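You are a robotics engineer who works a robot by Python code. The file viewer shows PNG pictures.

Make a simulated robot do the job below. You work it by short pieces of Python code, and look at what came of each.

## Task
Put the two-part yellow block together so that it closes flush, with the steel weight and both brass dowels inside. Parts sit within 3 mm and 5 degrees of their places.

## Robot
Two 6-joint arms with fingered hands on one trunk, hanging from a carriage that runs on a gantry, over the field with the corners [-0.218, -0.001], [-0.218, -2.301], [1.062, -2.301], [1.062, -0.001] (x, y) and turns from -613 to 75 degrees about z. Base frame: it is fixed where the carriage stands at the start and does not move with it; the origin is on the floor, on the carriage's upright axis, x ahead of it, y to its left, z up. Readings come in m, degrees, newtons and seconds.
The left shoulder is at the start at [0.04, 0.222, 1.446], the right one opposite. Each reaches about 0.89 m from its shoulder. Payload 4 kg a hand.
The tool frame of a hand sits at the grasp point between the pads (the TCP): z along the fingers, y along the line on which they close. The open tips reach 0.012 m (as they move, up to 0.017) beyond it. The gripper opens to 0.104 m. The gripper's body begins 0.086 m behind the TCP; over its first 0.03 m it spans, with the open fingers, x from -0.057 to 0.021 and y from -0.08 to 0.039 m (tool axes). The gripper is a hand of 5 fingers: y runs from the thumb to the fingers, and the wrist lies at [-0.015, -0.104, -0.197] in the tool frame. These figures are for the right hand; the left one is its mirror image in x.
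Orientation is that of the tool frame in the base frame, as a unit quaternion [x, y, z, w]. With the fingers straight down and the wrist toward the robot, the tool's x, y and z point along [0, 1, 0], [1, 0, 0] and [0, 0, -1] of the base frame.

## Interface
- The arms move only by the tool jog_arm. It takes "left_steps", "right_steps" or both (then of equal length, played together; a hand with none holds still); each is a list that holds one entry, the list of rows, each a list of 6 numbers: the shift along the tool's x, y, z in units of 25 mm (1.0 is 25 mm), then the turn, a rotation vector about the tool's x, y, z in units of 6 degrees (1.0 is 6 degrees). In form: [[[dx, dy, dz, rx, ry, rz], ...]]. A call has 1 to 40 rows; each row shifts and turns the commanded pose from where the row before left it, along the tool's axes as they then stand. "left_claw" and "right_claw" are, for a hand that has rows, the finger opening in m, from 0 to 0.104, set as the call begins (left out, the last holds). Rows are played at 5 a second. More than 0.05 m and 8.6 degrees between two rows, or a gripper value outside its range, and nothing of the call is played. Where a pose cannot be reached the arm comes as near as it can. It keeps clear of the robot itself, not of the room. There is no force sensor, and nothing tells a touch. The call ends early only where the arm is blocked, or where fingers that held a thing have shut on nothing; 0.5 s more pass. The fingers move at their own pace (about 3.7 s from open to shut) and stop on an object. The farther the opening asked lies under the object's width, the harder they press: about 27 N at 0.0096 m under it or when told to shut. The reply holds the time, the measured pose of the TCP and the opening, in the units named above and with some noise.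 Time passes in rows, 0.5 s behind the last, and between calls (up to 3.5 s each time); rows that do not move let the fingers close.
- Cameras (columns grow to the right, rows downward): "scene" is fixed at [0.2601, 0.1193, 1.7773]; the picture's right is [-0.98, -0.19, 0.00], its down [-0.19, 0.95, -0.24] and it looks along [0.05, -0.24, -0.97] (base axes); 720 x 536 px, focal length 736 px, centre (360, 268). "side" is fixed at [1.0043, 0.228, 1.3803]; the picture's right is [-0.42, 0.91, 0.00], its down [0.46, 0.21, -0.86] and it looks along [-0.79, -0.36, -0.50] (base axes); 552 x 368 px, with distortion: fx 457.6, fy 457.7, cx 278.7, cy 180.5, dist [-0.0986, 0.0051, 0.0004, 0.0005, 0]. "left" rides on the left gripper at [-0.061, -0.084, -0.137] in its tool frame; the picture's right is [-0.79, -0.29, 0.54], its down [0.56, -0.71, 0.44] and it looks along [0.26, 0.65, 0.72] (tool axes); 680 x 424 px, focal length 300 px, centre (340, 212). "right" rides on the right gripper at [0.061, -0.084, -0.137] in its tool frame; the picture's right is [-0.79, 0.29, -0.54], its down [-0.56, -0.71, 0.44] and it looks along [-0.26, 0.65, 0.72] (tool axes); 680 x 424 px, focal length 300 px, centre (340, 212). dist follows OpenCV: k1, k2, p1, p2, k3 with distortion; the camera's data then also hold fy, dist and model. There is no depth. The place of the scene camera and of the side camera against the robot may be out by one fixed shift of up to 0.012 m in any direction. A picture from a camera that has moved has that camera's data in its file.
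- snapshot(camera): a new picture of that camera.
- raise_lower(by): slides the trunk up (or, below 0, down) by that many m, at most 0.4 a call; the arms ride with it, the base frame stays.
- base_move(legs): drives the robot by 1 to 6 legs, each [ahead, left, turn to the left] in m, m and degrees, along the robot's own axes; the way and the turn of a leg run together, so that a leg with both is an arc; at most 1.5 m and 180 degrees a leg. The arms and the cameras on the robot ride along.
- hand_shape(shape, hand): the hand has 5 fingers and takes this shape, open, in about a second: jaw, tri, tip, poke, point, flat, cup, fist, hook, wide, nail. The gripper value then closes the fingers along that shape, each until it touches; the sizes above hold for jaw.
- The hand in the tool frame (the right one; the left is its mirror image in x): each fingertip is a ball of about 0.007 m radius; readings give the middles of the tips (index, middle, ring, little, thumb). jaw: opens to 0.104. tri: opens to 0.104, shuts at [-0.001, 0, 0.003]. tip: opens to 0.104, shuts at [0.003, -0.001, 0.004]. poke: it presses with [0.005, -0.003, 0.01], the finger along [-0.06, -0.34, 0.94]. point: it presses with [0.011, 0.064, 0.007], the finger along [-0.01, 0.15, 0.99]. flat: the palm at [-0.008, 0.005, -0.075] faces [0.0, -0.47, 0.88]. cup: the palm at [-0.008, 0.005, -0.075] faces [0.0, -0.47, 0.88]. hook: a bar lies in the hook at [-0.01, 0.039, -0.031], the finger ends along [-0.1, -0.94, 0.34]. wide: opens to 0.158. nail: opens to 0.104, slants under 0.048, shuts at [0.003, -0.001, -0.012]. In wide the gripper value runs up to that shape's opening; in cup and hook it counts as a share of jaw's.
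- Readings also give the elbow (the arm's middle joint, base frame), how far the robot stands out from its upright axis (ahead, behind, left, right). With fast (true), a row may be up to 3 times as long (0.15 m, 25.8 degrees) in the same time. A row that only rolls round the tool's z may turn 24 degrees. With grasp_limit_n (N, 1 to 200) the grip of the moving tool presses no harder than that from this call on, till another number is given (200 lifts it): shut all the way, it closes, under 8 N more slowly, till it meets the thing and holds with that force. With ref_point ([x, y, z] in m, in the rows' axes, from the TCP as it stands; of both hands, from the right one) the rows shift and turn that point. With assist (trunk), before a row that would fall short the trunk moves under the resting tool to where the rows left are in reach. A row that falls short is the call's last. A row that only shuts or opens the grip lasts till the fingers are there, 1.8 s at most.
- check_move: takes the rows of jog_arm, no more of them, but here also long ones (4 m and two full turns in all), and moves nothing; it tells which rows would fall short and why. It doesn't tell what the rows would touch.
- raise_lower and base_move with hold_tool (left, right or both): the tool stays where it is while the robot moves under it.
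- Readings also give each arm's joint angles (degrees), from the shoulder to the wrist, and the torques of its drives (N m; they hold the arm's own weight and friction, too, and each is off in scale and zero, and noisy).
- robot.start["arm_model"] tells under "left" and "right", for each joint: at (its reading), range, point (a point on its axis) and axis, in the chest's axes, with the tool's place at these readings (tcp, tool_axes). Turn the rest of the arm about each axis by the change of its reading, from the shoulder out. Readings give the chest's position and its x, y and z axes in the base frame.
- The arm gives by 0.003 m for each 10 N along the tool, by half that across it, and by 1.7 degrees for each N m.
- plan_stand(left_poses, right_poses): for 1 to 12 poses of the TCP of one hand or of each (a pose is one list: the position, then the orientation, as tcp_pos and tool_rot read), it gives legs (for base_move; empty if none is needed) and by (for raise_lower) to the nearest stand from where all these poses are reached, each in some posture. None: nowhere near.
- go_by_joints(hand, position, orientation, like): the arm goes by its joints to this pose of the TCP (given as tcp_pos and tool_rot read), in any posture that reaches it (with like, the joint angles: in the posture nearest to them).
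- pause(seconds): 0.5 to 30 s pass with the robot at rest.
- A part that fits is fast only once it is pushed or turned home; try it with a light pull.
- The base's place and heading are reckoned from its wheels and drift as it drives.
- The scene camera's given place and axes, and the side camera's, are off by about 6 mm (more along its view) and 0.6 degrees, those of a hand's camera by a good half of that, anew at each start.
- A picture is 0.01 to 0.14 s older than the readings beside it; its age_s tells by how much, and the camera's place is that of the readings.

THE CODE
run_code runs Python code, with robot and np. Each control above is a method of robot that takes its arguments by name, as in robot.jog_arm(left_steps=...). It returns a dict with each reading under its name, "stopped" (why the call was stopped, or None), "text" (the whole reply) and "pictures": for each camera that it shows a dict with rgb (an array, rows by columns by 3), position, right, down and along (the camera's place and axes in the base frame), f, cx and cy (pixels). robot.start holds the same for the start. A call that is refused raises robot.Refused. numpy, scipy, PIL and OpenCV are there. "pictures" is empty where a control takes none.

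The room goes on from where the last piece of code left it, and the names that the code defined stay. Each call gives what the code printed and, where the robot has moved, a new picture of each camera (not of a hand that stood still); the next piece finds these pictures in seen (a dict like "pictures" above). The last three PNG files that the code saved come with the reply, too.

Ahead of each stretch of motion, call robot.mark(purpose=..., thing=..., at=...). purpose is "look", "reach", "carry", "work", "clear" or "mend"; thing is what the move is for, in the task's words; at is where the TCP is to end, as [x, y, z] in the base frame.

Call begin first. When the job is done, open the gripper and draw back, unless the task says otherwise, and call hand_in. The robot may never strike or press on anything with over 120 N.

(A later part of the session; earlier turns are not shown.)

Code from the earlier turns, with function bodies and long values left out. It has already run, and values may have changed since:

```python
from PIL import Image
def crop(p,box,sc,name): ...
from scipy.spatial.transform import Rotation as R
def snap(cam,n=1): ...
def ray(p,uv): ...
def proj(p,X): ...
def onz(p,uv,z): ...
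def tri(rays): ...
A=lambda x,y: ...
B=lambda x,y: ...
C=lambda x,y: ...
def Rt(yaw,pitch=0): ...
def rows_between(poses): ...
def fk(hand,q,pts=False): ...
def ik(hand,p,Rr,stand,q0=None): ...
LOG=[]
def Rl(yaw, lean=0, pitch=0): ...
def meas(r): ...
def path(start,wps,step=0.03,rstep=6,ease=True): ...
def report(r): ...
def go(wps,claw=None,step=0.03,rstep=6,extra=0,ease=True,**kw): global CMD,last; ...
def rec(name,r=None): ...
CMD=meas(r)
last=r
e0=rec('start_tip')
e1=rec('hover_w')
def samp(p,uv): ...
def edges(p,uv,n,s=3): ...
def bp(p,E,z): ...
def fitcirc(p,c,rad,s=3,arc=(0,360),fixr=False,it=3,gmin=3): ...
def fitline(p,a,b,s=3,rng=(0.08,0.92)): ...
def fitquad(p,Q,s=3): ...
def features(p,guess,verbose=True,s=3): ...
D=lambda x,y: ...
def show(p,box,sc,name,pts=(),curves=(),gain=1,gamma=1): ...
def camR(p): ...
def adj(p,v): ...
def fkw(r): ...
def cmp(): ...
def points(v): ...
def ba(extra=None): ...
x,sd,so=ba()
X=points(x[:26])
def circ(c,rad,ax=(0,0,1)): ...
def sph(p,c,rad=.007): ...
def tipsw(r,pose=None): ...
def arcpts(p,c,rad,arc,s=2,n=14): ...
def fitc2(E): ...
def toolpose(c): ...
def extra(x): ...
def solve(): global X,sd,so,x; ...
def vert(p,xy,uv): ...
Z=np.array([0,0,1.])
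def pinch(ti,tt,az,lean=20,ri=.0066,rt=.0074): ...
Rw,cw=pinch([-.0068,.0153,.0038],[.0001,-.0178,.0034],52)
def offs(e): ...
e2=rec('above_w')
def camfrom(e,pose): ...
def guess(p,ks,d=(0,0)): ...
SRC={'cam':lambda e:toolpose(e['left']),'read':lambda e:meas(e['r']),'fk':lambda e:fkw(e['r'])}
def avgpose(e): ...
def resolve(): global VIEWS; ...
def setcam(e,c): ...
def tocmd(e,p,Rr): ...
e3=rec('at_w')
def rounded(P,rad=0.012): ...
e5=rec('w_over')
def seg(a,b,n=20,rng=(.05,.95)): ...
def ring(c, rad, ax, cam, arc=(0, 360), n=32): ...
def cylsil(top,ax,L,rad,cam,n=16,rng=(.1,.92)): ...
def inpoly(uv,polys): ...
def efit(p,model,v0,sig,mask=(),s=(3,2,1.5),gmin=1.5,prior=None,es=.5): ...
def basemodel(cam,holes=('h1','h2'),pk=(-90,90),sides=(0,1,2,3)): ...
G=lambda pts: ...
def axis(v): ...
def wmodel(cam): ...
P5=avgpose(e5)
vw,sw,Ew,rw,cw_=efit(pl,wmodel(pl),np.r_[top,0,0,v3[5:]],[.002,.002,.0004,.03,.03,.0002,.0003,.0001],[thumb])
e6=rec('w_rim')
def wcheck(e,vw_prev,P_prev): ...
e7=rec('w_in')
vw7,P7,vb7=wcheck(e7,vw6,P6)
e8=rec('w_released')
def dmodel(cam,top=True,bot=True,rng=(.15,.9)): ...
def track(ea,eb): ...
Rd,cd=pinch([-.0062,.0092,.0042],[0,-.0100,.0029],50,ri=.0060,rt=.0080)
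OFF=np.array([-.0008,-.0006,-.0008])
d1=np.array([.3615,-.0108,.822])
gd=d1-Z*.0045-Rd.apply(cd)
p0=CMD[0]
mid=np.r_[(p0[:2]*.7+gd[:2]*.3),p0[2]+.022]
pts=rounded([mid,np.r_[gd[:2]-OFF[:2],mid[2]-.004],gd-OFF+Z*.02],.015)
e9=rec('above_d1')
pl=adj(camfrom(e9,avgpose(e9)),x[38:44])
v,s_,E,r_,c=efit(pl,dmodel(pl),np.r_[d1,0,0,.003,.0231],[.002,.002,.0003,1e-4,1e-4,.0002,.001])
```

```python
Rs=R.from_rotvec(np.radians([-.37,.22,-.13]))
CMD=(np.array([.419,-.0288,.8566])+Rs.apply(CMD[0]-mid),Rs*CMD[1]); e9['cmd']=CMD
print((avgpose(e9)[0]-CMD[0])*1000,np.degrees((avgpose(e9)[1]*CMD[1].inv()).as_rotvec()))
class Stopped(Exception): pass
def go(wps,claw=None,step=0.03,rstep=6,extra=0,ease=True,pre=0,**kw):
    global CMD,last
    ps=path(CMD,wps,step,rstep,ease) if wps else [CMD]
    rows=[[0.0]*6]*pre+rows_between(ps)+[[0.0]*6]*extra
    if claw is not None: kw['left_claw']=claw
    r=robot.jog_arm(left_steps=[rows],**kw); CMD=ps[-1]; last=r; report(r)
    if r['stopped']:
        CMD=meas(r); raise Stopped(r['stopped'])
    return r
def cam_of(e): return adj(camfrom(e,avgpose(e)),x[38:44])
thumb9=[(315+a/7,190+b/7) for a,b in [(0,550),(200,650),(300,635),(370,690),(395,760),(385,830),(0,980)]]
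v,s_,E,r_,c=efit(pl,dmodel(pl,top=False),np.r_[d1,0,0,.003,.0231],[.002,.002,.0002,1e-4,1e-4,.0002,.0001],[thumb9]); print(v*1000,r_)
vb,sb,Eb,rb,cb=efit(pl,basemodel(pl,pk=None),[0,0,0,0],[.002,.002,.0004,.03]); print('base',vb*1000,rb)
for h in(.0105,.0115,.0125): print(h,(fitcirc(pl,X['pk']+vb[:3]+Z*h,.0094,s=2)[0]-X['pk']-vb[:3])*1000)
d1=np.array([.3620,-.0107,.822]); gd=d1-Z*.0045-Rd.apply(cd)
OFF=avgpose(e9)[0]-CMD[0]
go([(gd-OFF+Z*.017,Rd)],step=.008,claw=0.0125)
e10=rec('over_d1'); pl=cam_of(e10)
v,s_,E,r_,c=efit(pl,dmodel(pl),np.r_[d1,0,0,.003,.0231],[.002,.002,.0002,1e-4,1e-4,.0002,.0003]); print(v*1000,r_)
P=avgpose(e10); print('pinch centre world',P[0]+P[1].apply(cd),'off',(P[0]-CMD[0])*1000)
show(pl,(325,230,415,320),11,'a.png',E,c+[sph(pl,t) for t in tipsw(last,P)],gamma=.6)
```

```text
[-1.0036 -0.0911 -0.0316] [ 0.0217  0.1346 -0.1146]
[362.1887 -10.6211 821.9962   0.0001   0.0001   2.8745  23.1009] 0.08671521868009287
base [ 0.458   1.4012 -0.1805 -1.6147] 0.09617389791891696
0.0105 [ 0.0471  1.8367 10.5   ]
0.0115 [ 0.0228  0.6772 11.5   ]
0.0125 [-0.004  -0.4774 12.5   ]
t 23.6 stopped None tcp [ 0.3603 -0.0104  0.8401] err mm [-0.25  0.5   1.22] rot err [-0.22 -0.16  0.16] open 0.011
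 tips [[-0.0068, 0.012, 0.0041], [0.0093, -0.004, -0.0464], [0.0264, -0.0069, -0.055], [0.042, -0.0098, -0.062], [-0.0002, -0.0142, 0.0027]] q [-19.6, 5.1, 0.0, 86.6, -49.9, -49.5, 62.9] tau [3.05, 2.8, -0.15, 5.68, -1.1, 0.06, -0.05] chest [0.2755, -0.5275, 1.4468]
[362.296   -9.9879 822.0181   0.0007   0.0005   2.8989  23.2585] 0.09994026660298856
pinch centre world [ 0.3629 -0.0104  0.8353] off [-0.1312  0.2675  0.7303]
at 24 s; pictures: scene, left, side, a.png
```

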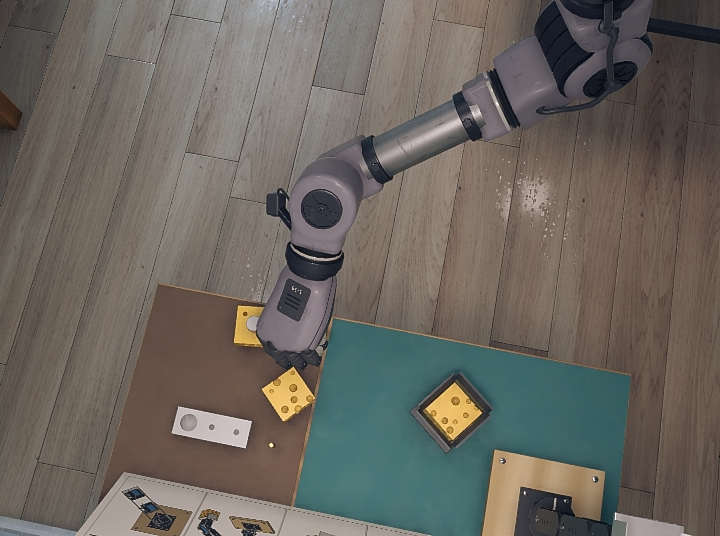

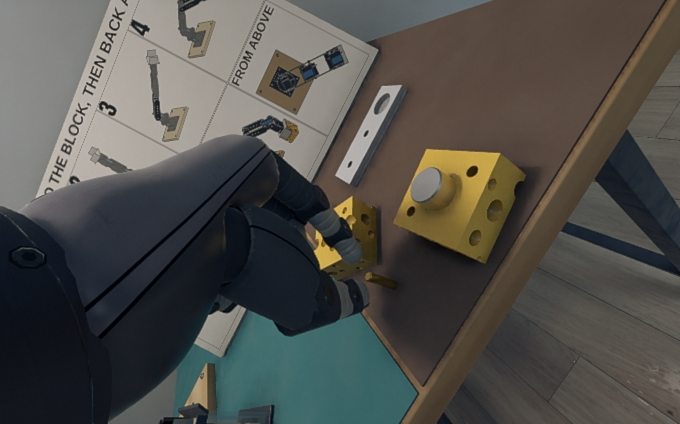

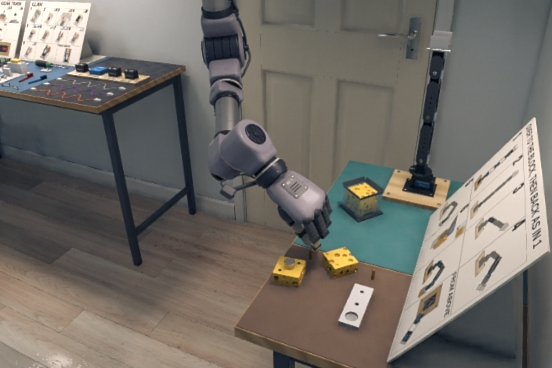

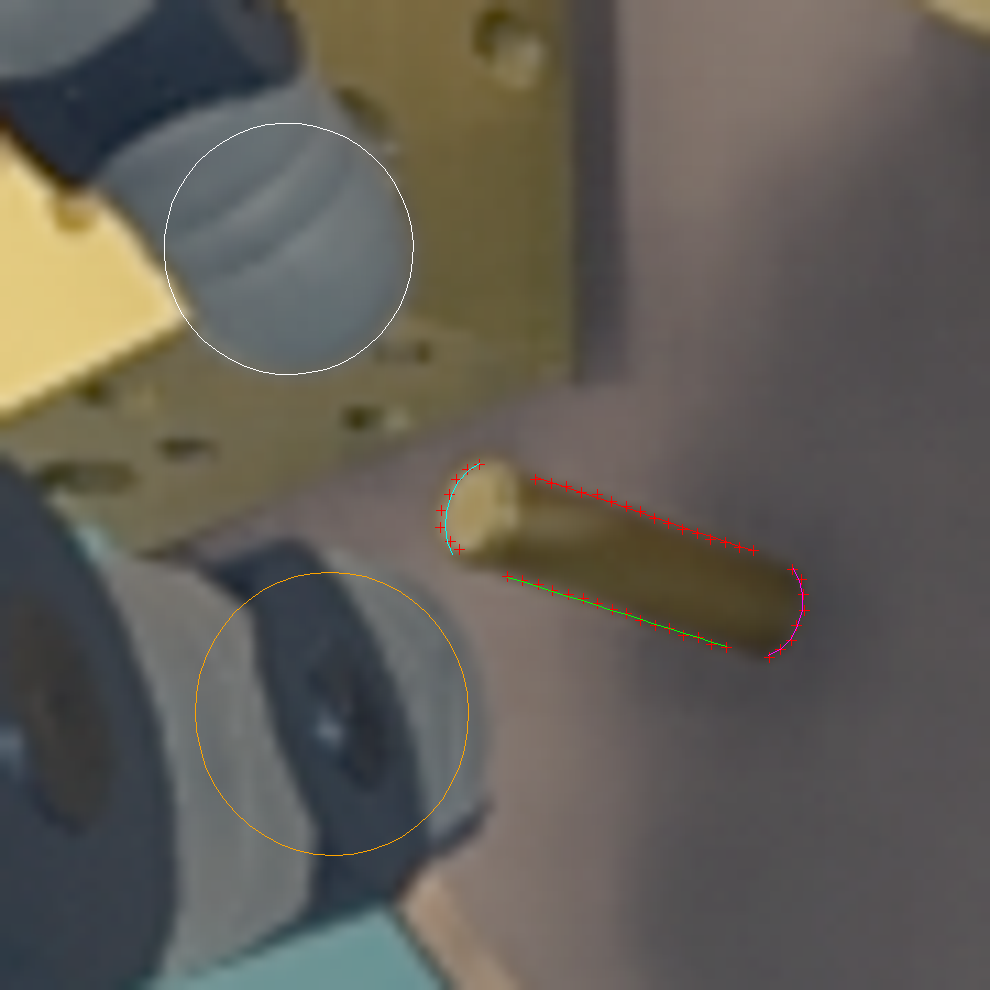

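```python
d1=v[:3].copy()
go([(CMD[0]+(d1-Z*.0043)-(P[0]+P[1].apply(cd)),Rd)],step=.006)
e11=rec('at_d1'); pl=cam_of(e11)
v11,s_,E,r_,c=efit(pl,dmodel(pl),np.r_[d1,0,0,.0029,.0232],[.002,.002,.0002,1e-4,1e-4,.0002,.0003]); print(v11*1000,r_)
P=avgpose(e11); print('pinch centre world',P[0]+P[1].apply(cd),'off',(P[0]-CMD[0])*1000,'dowel in tool',P[1].inv().apply(v11[:3]-Z*.0043-P[0]))
show(pl,(325,230,415,320),11,'a.png',E,c+[sph(pl,t) for t in tipsw(last,P)],gamma=.6)
```

```text
t 24.7 stopped None tcp [ 0.36   -0.0109  0.8208] err mm [ 0.03 -0.36 -0.53] rot err [-0.24 -0.15  0.05] open 0.0123
 tips [[-0.0068, 0.012, 0.0041], [0.0093, -0.004, -0.0464], [0.0264, -0.0069, -0.055], [0.042, -0.0098, -0.062], [-0.0002, -0.0142, 0.0027]] q [-18.5, 5.2, 0.0, 82.0, -52.1, -47.2, 66.4] tau [2.79, 1.92, -0.37, 6.11, -1.19, 0.13, 0.03] chest [0.2754, -0.5275, 1.4468]
[362.6208 -10.2492 822.0243  -0.0003   0.0001   2.9179  23.3075] 0.15908332430292313
pinch centre world [ 0.3622 -0.0096  0.8171] off [-0.2346  0.6178  0.0943] dowel in tool [-0.0038  0.0003  0.0028]
at 25 s; pictures: scene, left, side, a.png
```

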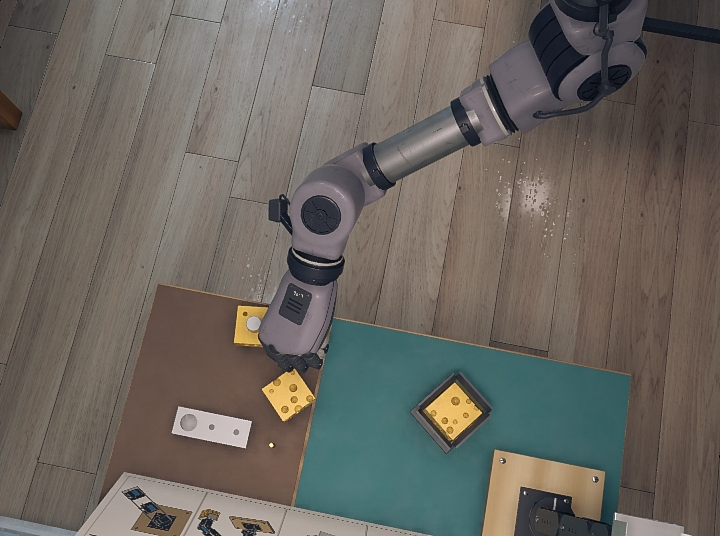

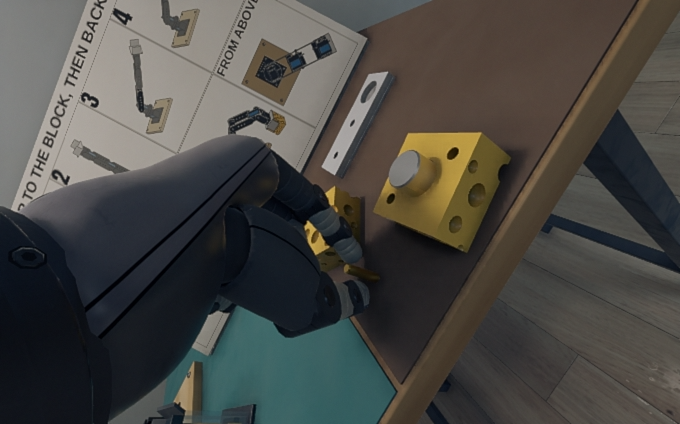

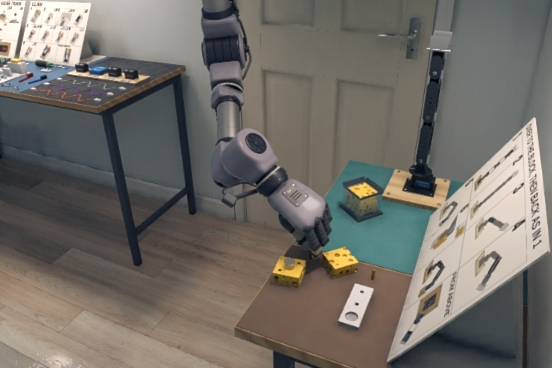

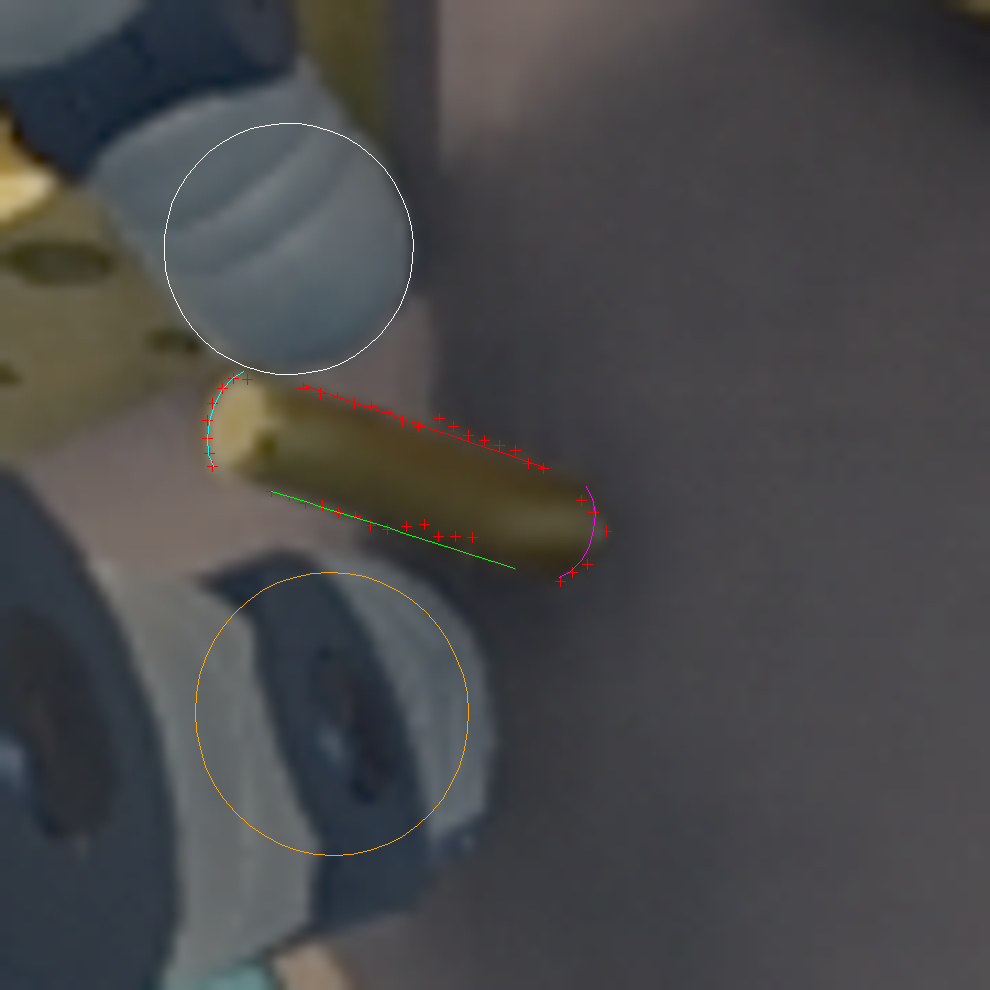

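```python
go([],claw=0.0,extra=1,grasp_limit_n=5)
e12=rec('grip_d1'); pl12=cam_of(e12)
show(pl12,(325,230,415,320),11,'a.png',curves=c+[sph(pl12,t) for t in tipsw(last,avgpose(e12))],gamma=.6)
```

```text
t 26.0 stopped None tcp [ 0.3601 -0.0109  0.821 ] err mm [ 0.13 -0.36 -0.33] rot err [-0.33 -0.14  0.18] open 0.0003
 tips [[-0.006, 0.004, 0.0037], [0.0102, -0.0039, -0.0509], [0.0257, -0.0064, -0.06], [0.0423, -0.01, -0.0646], [0.0003, -0.0048, 0.0022]] q [-18.5, 5.2, 0.0, 82.0, -52.1, -47.2, 66.4] tau [2.57, 1.84, -0.34, 6.1, -1.14, 0.02, -0.02] chest [0.2754, -0.5275, 1.4468]
at 26 s; pictures: scene, left, side, a.png
```

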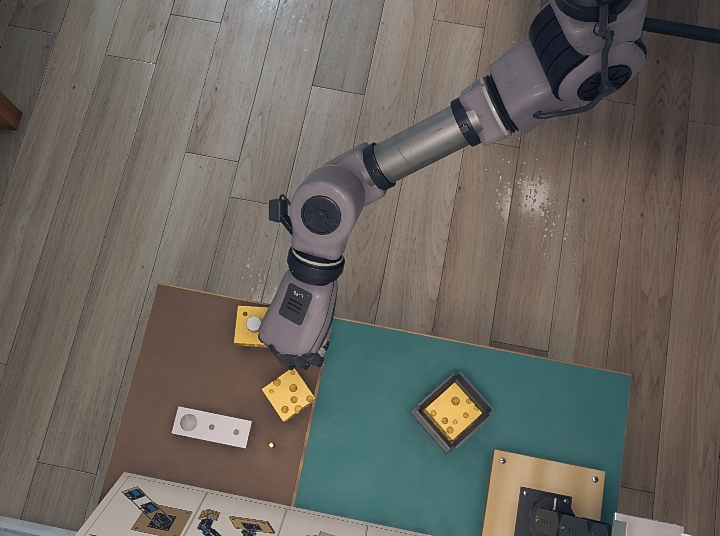

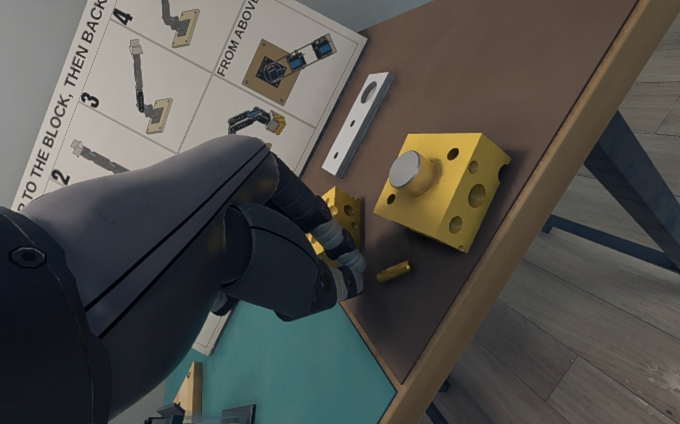

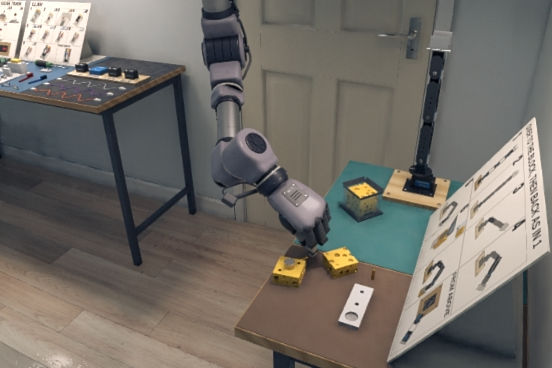

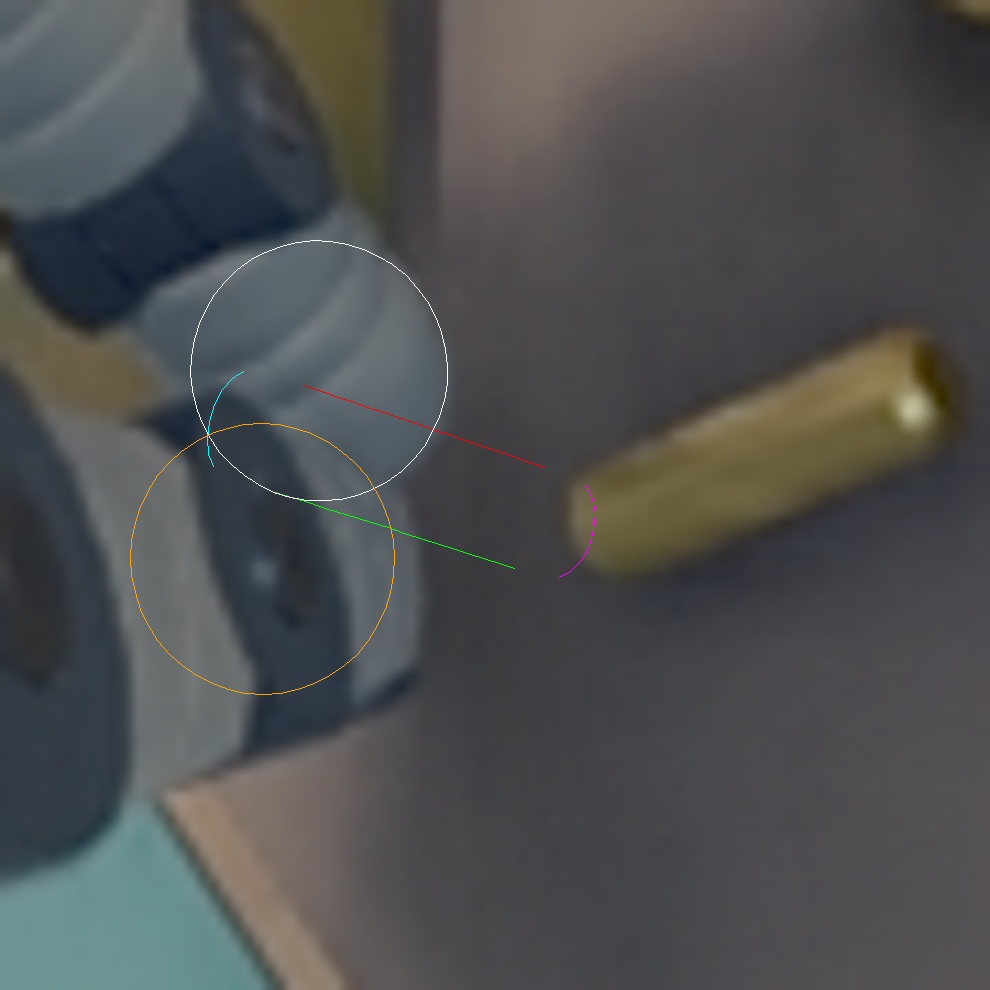

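```python
last=robot.pause(seconds=0.5); report(last)
e13=rec('fallen'); pl=cam_of(e13)
show(pl,(325,230,435,320),9,'a.png',gamma=.6)
def tile(ims,name,cols):
    ims=[Image.open(i).copy() for i in ims]; w,h=ims[0].size; rows=(len(ims)+cols-1)//cols
    T_=Image.new('RGB',(w*cols,h*rows))
    for i,m in enumerate(ims): T_.paste(m,(w*(i%cols),h*(i//cols)))
    T_.save(name)
def alltips(e):
    P=avgpose(e); return [P[0]+P[1].apply(t) for t in e['r']['left_fingertips']]
for cam,sl,nm in(('side',slice(32,38),'b.png'),('scene',slice(26,32),'c.png')):
    fs=[]
    for i,e in enumerate([e0,e2,e3,e9,e10,e11] if cam=='side' else [e0,e1,e3,e9,e10,e11]):
        p=adj(e[cam],x[sl]); tp=alltips(e); u=proj(p,tp[4])[0].astype(int)+([0,0] if cam=='side' else [0,10])
        show(p,(u[0]-24,u[1]-24,u[0]+24,u[1]+24),9,'/tmp/t%d.jpg'%i,curves=[sph(p,t,.008 if j==4 else .0068) for j,t in enumerate(tp)],gamma=.7); fs.append('/tmp/t%d.jpg'%i)
    tile(fs,nm,3)
```

```text
t 26.7 stopped None tcp [ 0.3602 -0.0109  0.8211] err mm [ 0.23 -0.36 -0.23] rot err [-0.33 -0.14  0.18] open 0.0003
 tips [[-0.006, 0.004, 0.0037], [0.01, -0.0038, -0.0551], [0.0275, -0.0055, -0.0623], [0.0433, -0.0076, -0.0677], [0.0003, -0.0048, 0.0022]] q [-18.5, 5.2, 0.0, 82.1, -52.1, -47.2, 66.4] tau [2.49, 1.77, -0.06, 5.88, -1.16, 0.08, -0.03] chest [0.2754, -0.5275, 1.4468]
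at 27 s; pictures: scene, side, a.png, b.png, c.png
```

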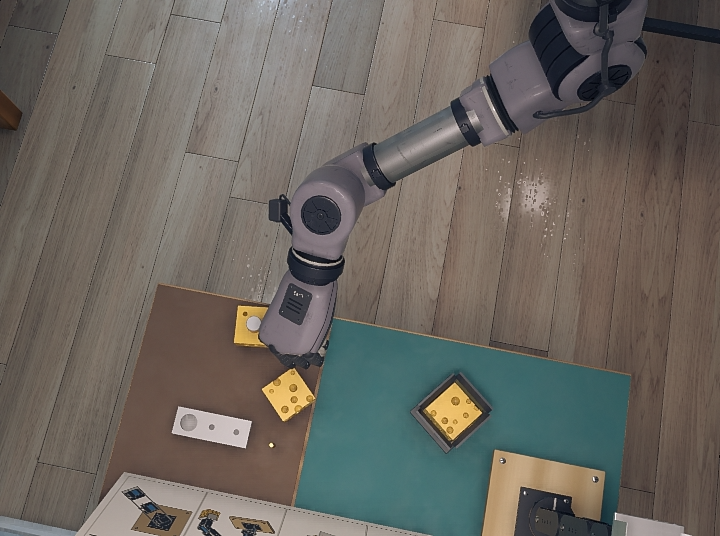

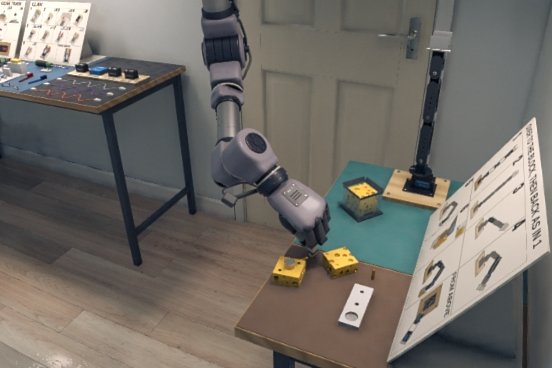

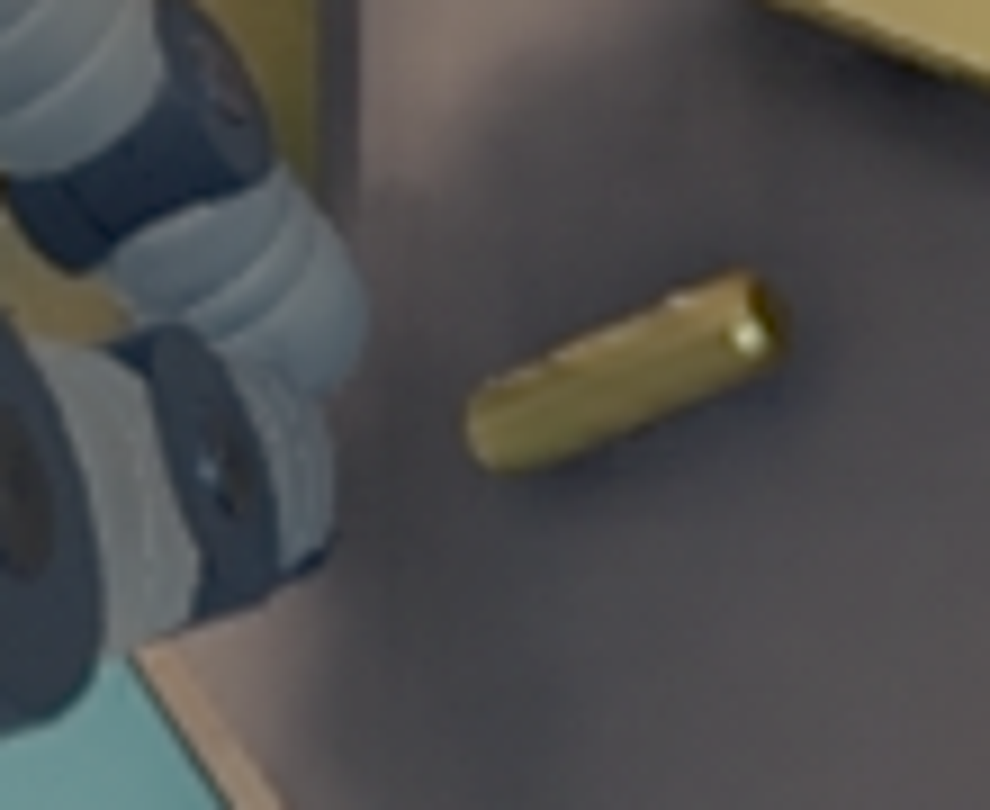

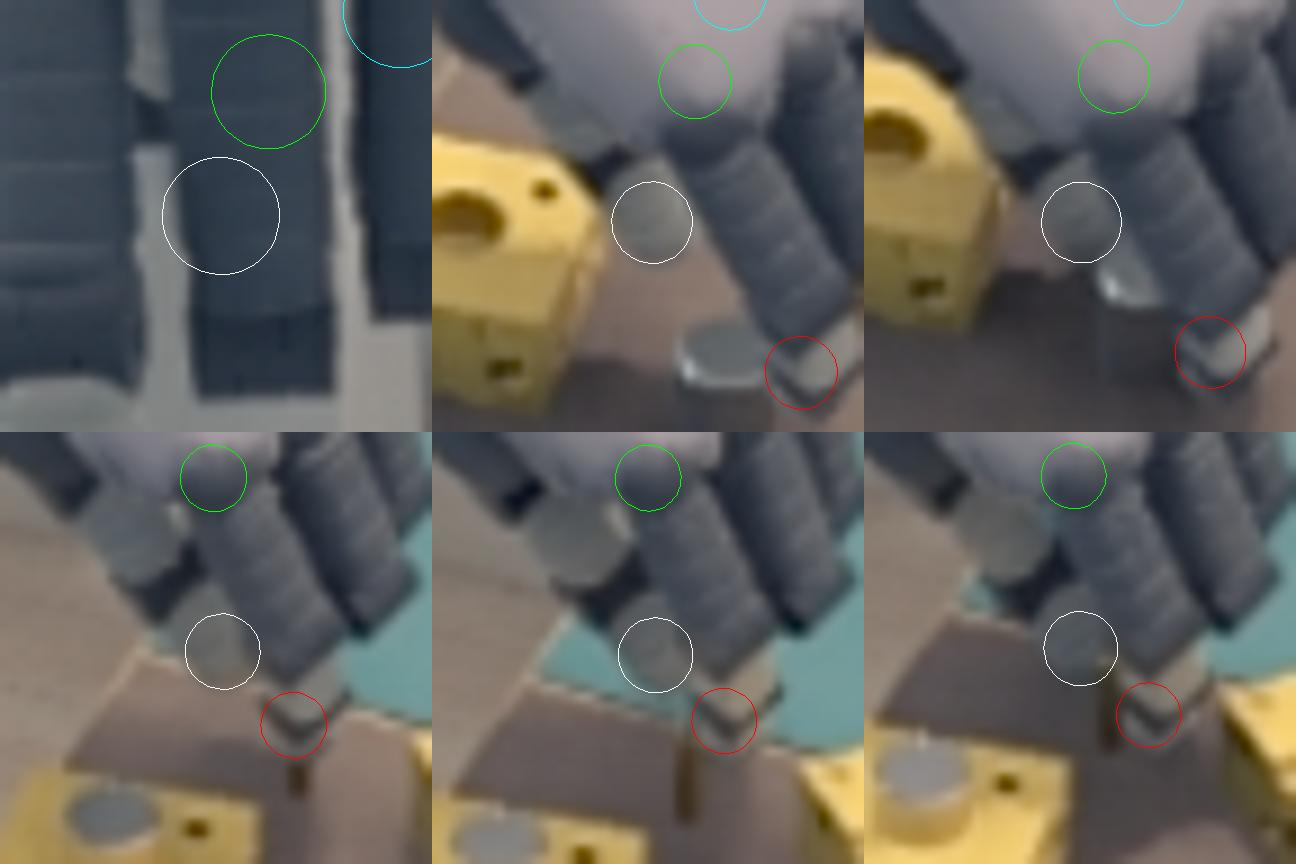

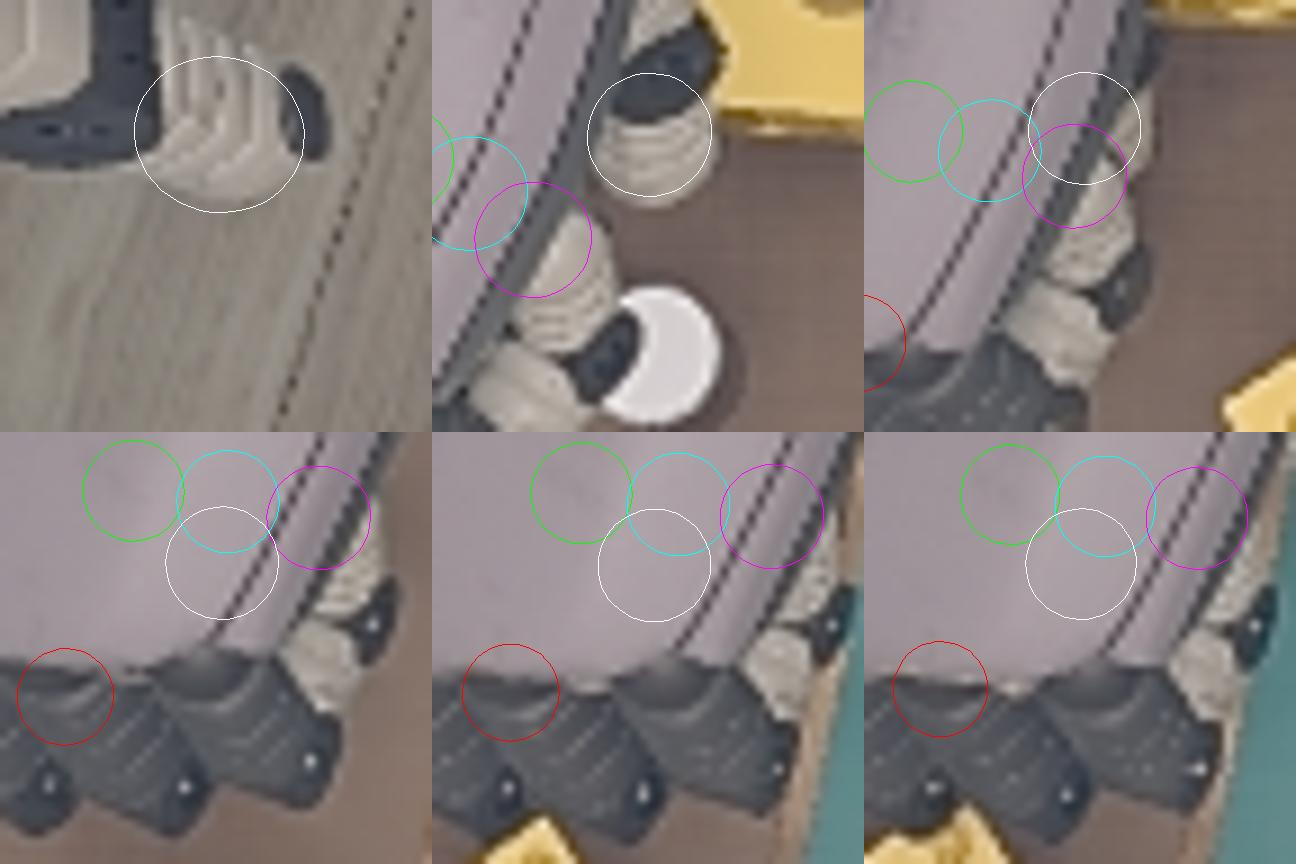

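```python
def lmodel(cam):
    def m(v):
        a=np.array([np.cos(v[3])*np.cos(v[4]),np.sin(v[3])*np.cos(v[4]),np.sin(v[4])]); top=v[:3]+a*v[6]/2
        return cylsil(top,a,v[6],v[5],cam)+[ring(top-a*.0003,v[5],a,cam,(115,245),8),ring(top-a*(v[6]-.0005),v[5],a,cam,(-65,65),8)]
    return m
ZT=.7985
a_=onz(pl,(325+495/9,230+425/9),ZT+.003);b_=onz(pl,(325+765/9,230+310/9),ZT+.003);print(a_,b_,np.linalg.norm(a_-b_))
vl,s_,E,r_,c=efit(pl,lmodel(pl),np.r_[(a_+b_)/2,np.arctan2(*(b_-a_)[[1,0]]),0,.003,.0235],[.002,.002,1e-4,.1,1e-4,.0005,.002]);print(vl,np.degrees(vl[3]),r_)
show(pl,(365,245,425,295),16,'a.png',E,c,gamma=.6)
print('table edge',[onz(pl,uv,ZT) for uv in[(402,384),(640,0),(383,420)]])
h1=X['h1']+[.0005,.0014,0]
for zc in(1.447,1.35,1.3,1.25,1.2):
    print(zc)
    st=(0.2754,-0.5275,29,zc)
    q=np.array(last['left_joint angles'])
    print('  pick',*ik('left',[.37,-.013,.80],Rl(62,0),st,q))
    for yaw in(52,35,20):
        qq=q
        for ln in(30,60,90): qq,er,mg=ik('left',h1+Z*.02,Rl(yaw,ln),st,qq)
        print('  ',yaw,qq.round(0),round(er,4),round(mg),(R.from_euler('z',29,degrees=True).apply(fk('left',qq,True)[2][3])+[st[0],st[1],zc]))
```

```text
[ 0.3661 -0.0157  0.8015] [ 0.384  -0.0314  0.8015] 0.02375895872976111
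[ 0.3747 -0.0236  0.8015 -0.7182  0.      0.003   0.0237] -41.151053187483654 0.19191941916315927
table edge [array([ 0.3347, -0.0629,  0.7985]), array([ 0.5276, -0.0638,  0.7985]), array([ 0.3141, -0.0643,  0.7985])]
1.447
  pick [-19.8622  12.1058   0.      85.7357 -18.985  -37.6989  52.3752] 8.31519186366449e-14 35.10575839146871
   52 [  22.   -7.    0.    2. -103.  -88.   65.] 0.0153 0 [ 0.3614 -0.2747  1.1428]
   35 [  10.   -5.    0.   18. -119.  -80.   63.] 0.0 16 [ 0.2967 -0.2948  1.1152]
   20 [  -2.   -1.    0.   36. -131.  -67.   64.] 0.0 22 [ 0.223  -0.3118  1.1022]
1.35
  pick [-25.4835  17.2705   0.     108.3047 -11.546  -54.7495  48.8906] 1.1092104188994663e-10 35.69526741163227
   52 [   5.   -9.    0.   49. -105.  -85.   36.] 0.0 14 [ 0.2789 -0.3334  1.0138]
   35 [  -7.   -7.    0.   62. -115.  -68.   37.] 0.0 16 [ 0.2132 -0.3568  1.0075]
   20 [ -15.   -3.    0.   71. -123.  -54.   44.] 0.0 20 [ 0.1572 -0.359   1.0106]
1.3
  pick [-27.1012  21.3725   0.     118.063   -8.3713 -63.2161  49.6529] 3.5121241985844312e-12 25.93702118422148
   52 [   0.  -11.    0.   64. -106.  -82.   26.] 0.0 12 [ 0.2606 -0.353   0.9619]
   35 [ -11.   -9.    0.   76. -113.  -64.   28.] 0.0 14 [ 0.1984 -0.3761  0.9604]
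   20 [ -19.   -4.    0.   84. -118.  -50.   34.] 0.0 19 [ 0.1421 -0.3762  0.9657]
1.25
  pick [-28.0672  27.1155   0.     126.9242  -4.7676 -71.5272  52.3454] 2.7949254671575264e-12 17.075751604753236
   52 [  -2.  -12.    0.   76. -106.  -80.   17.] 0.0 11 [ 0.253  -0.3685  0.9128]
   35 [ -13.  -11.    0.   87. -110.  -61.   19.] 0.0 12 [ 0.1927 -0.3931  0.9141]
   20 [ -21.   -6.    0.   94. -113.  -46.   24.] 0.0 17 [ 0.1355 -0.3924  0.9205]
1.2
  pick [-28.9305  35.9116   0.     135.0378   0.0716 -79.1354  58.341 ] 2.0373626957282153e-09 8.962224473546229
   52 [  -3.  -14.    0.   86. -106.  -77.    8.] 0.0 9 [ 0.2537 -0.3813  0.8653]
   35 [ -14.  -14.    0.   96. -108.  -58.    9.] 0.0 9 [ 0.1953 -0.409   0.8682]
   20 [ -23.   -9.    0.  104. -108.  -43.   13.] 0.0 14 [ 0.1376 -0.4092  0.8745]
at 27 s; pictures: a.png
```

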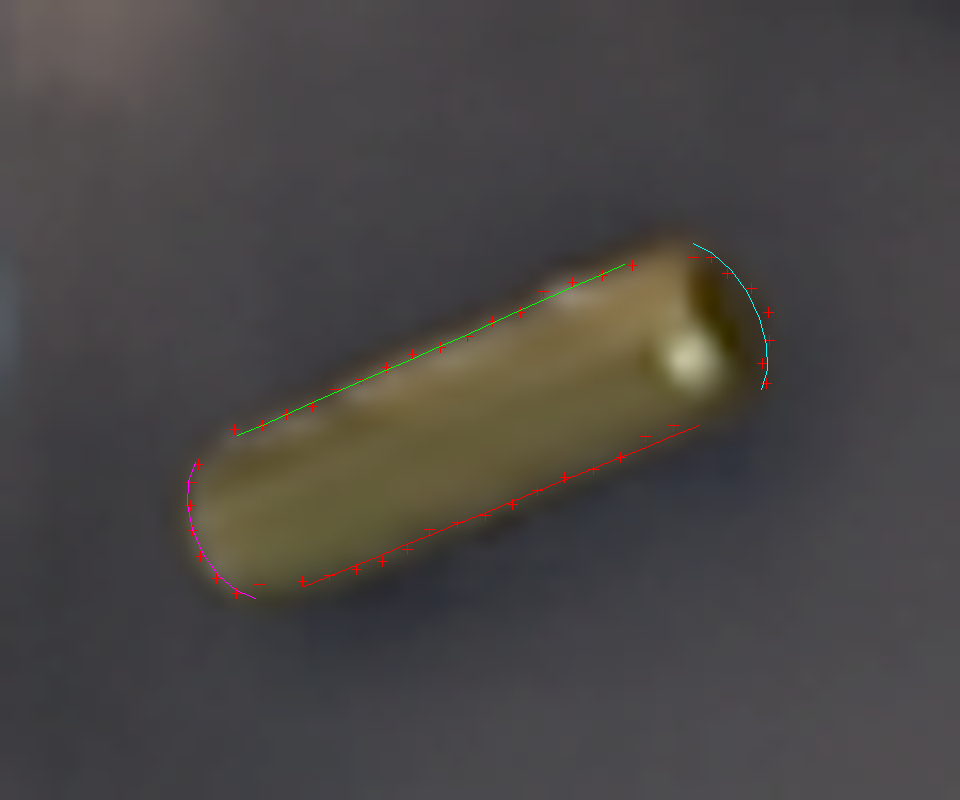

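```python
ua=np.array([np.cos(vl[3]),np.sin(vl[3]),0]); gp=vl[:3]-ua*.0045
robot.mark(purpose='mend',thing='toppled brass dowel',at=[float(v) for v in gp])
Rn=Rl(60,0); p0=CMD[0]; top=np.r_[gp[:2]-Rn.apply([-.003,-.001,0])[:2],.875]
try:
    go([(p0+Z*.015,Rd),(top,Rn)],claw=0.03,step=.02,rstep=6)
except Stopped as s:
    go([(top,Rn)],claw=0.03,step=.02,rstep=6)
last=robot.hand_shape(shape='nail',hand='left'); report(last)
e14=rec('nail_open')
go([(top-Z*.004,Rn)],claw=0.017,extra=12)
e15=rec('nail_17'); pl=cam_of(e15)
show(pl,(270,190,430,350),6,'a.png',curves=[sph(pl,t) for t in tipsw(last,avgpose(e15))],gamma=.6)
p=adj(e15['side'],x[32:38]); u=proj(p,avgpose(e15)[0])[0].astype(int)
show(p,(u[0]-35,u[1]-40,u[0]+35,u[1]+30),12,'b.png',curves=[sph(p,t) for t in tipsw(last,avgpose(e15))],gamma=.7)
```

```text
t 28.4 stopped None tcp [ 0.3698 -0.0178  0.8747] err mm [ 0.61  0.51 -0.3 ] rot err [ 0.19 -0.17 -0.27] open 0.0293
 tips [[-0.0072, 0.0208, 0.004], [0.0106, -0.0042, -0.0471], [0.0263, -0.0066, -0.0559], [0.0426, -0.01, -0.0626], [-0.0003, -0.0233, 0.0031]] q [-25.5, 15.9, 0.0, 104.4, -12.3, -49.7, 47.1] tau [1.87, 3.74, -0.26, 5.88, -1.38, 0.58, -0.11] chest [0.2754, -0.5276, 1.4468]
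t 29.3 stopped None tcp [ 0.3699 -0.0175  0.8746] err mm [ 0.71  0.81 -0.4 ] rot err [ 0.3  -0.2  -0.13] open 0.0989
 tips [[-0.0108, 0.0568, 0.0023], [0.0106, -0.0042, -0.0471], [0.0263, -0.0066, -0.0559], [0.0426, -0.01, -0.0626], [-0.0005, -0.0589, 0.0019]] q [-25.4, 15.8, 0.0, 104.3, -12.4, -49.7, 47.2] tau [1.54, 3.63, -0.37, 6.39, -1.28, 0.48, -0.08] chest [0.2754, -0.5275, 1.4468]
t 32.0 stopped None tcp [ 0.3691 -0.018   0.8704] err mm [-0.09  0.31 -0.6 ] rot err [ 0.3  -0.2  -0.13] open 0.0172
 tips [[-0.0075, 0.0154, -0.012], [0.0106, -0.0042, -0.0471], [0.0263, -0.0066, -0.0559], [0.0426, -0.01, -0.0626], [-0.0009, -0.0169, -0.013]] q [-25.2, 15.6, 0.0, 103.5, -12.6, -49.1, 47.2] tau [1.39, 3.81, -0.15, 6.26, -1.26, 0.5, -0.09] chest [0.2754, -0.5275, 1.4468]
at 32 s; pictures: scene, left, side, a.png, b.png
```

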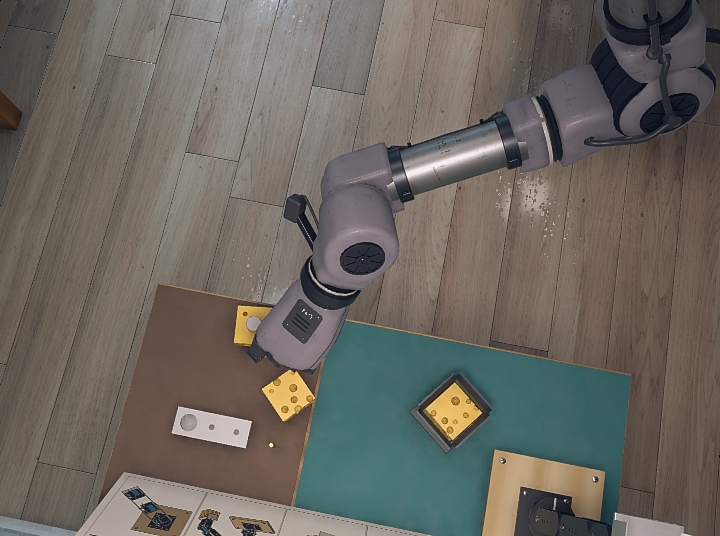

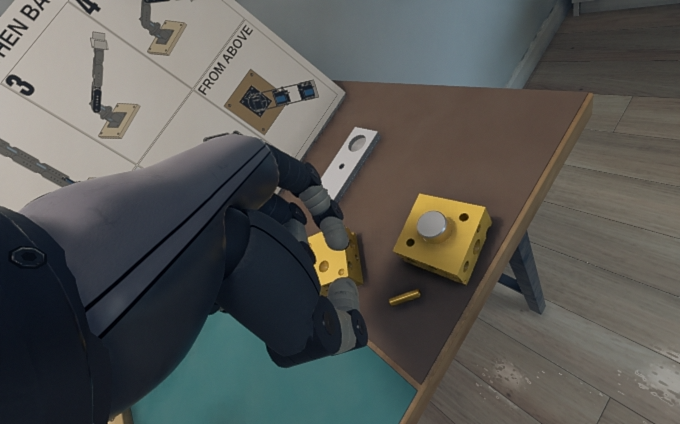

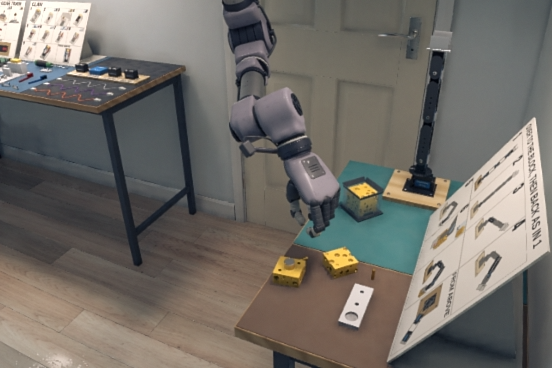

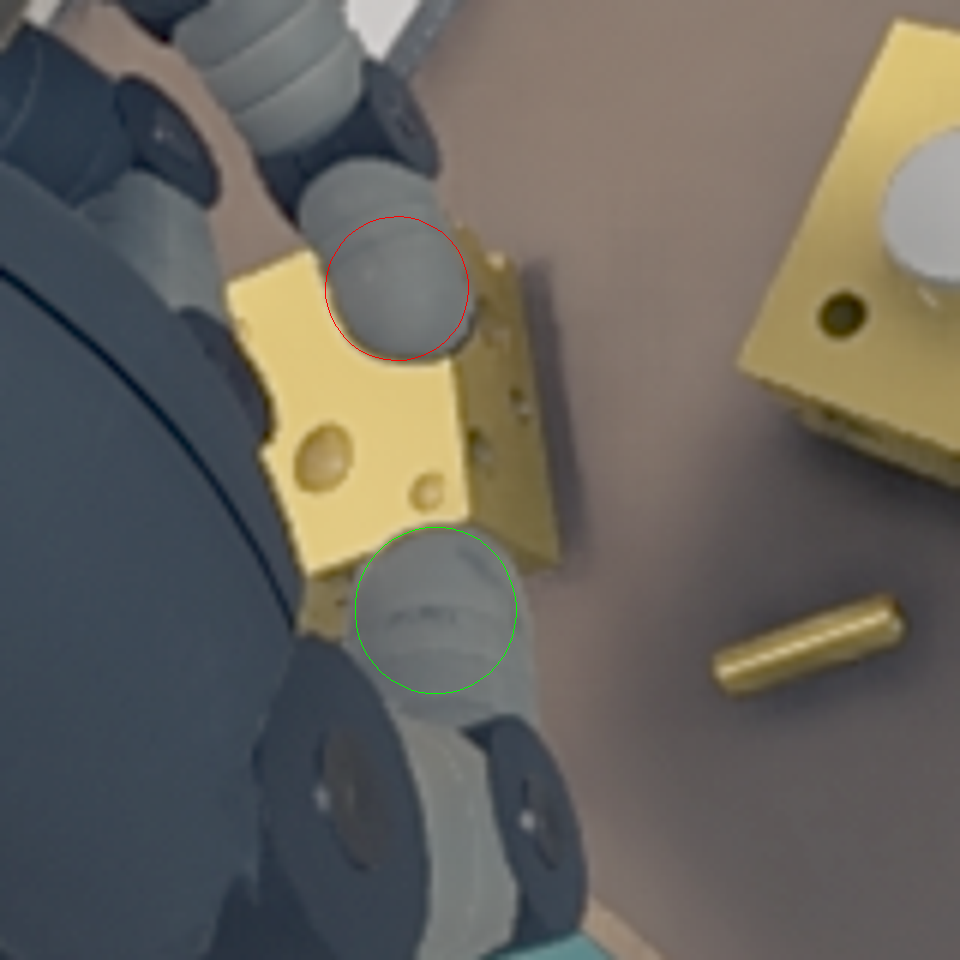

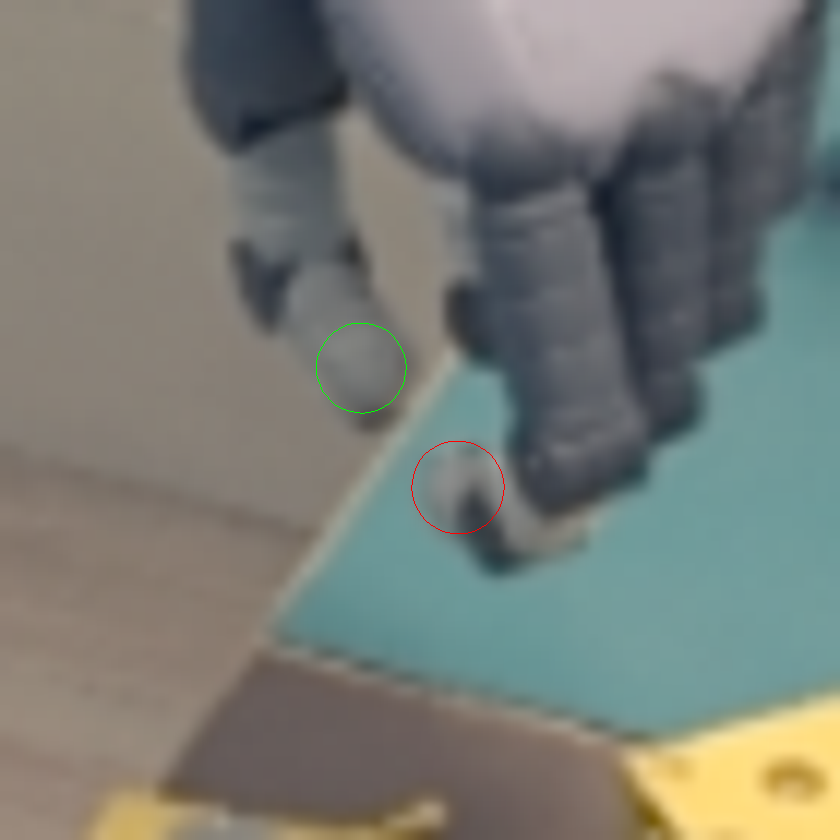

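```python
fs=[]
for i,(e,j) in enumerate([(e14,4),(e14,0),(e15,4),(e15,0),(e0,0),(e1,4)]):
    p=adj(e['side'],x[32:38]); tp=alltips(e); u=proj(p,tp[j])[0].astype(int); print(e['name'],j,proj(p,tp[j])[0],u-15)
    show(p,(u[0]-15,u[1]-15,u[0]+15,u[1]+15),15,'/tmp/t%d.jpg'%i,curves=[sph(p,tp[j],.008 if j==4 else .0068)],gamma=.8); fs.append('/tmp/t%d.jpg'%i)
tile(fs,'a.png',3)
fs=[]
for i,(e,j) in enumerate([(e14,4),(e14,0),(e15,0),(e1,4),(e1,3),(e2,4)]):
    p=adj(e['scene'],x[26:32]); tp=alltips(e); u=proj(p,tp[j])[0].astype(int); print(e['name'],j,proj(p,tp[j])[0],u-15)
    show(p,(u[0]-15,u[1]-15,u[0]+15,u[1]+15),15,'/tmp/t%d.jpg'%i,curves=[sph(p,tp[j],.008 if j==4 else .0068)],gamma=.8); fs.append('/tmp/t%d.jpg'%i)
tile(fs,'b.png',3)
fs=[]
for i,(e,j) in enumerate([(e14,4),(e14,0),(e15,4),(e15,0),(e13,4),(e13,0)]):
    p=cam_of(e); tp=alltips(e); u=proj(p,tp[j])[0].astype(int)
    show(p,(u[0]-28,u[1]-28,u[0]+28,u[1]+28),8,'/tmp/t%d.jpg'%i,curves=[sph(p,tp[j],.008 if j==4 else .0068)],gamma=.6); fs.append('/tmp/t%d.jpg'%i)
tile(fs,'c.png',3)
```

```text
nail_open 4 [287.8187 215.6004] [272 200]
nail_open 0 [322.1661 247.7051] [307 232]
nail_17 4 [301.1098 220.6716] [286 205]
nail_17 0 [309.1601 230.6237] [294 215]
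start_tip 0 [205.5764 208.0927] [190 193]
hover_w 4 [311.4862 234.9046] [296 219]
nail_open 4 [321.7656 300.0316] [306 285]
nail_open 0 [252.261  364.7124] [237 349]
nail_17 0 [276.7806 339.6752] [261 324]
hover_w 4 [233.1792 345.9829] [218 330]
hover_w 3 [220.2594 357.6462] [205 342]
above_w 4 [246.087  354.5071] [231 339]
at 32 s; pictures: a.png, b.png, c.png
```

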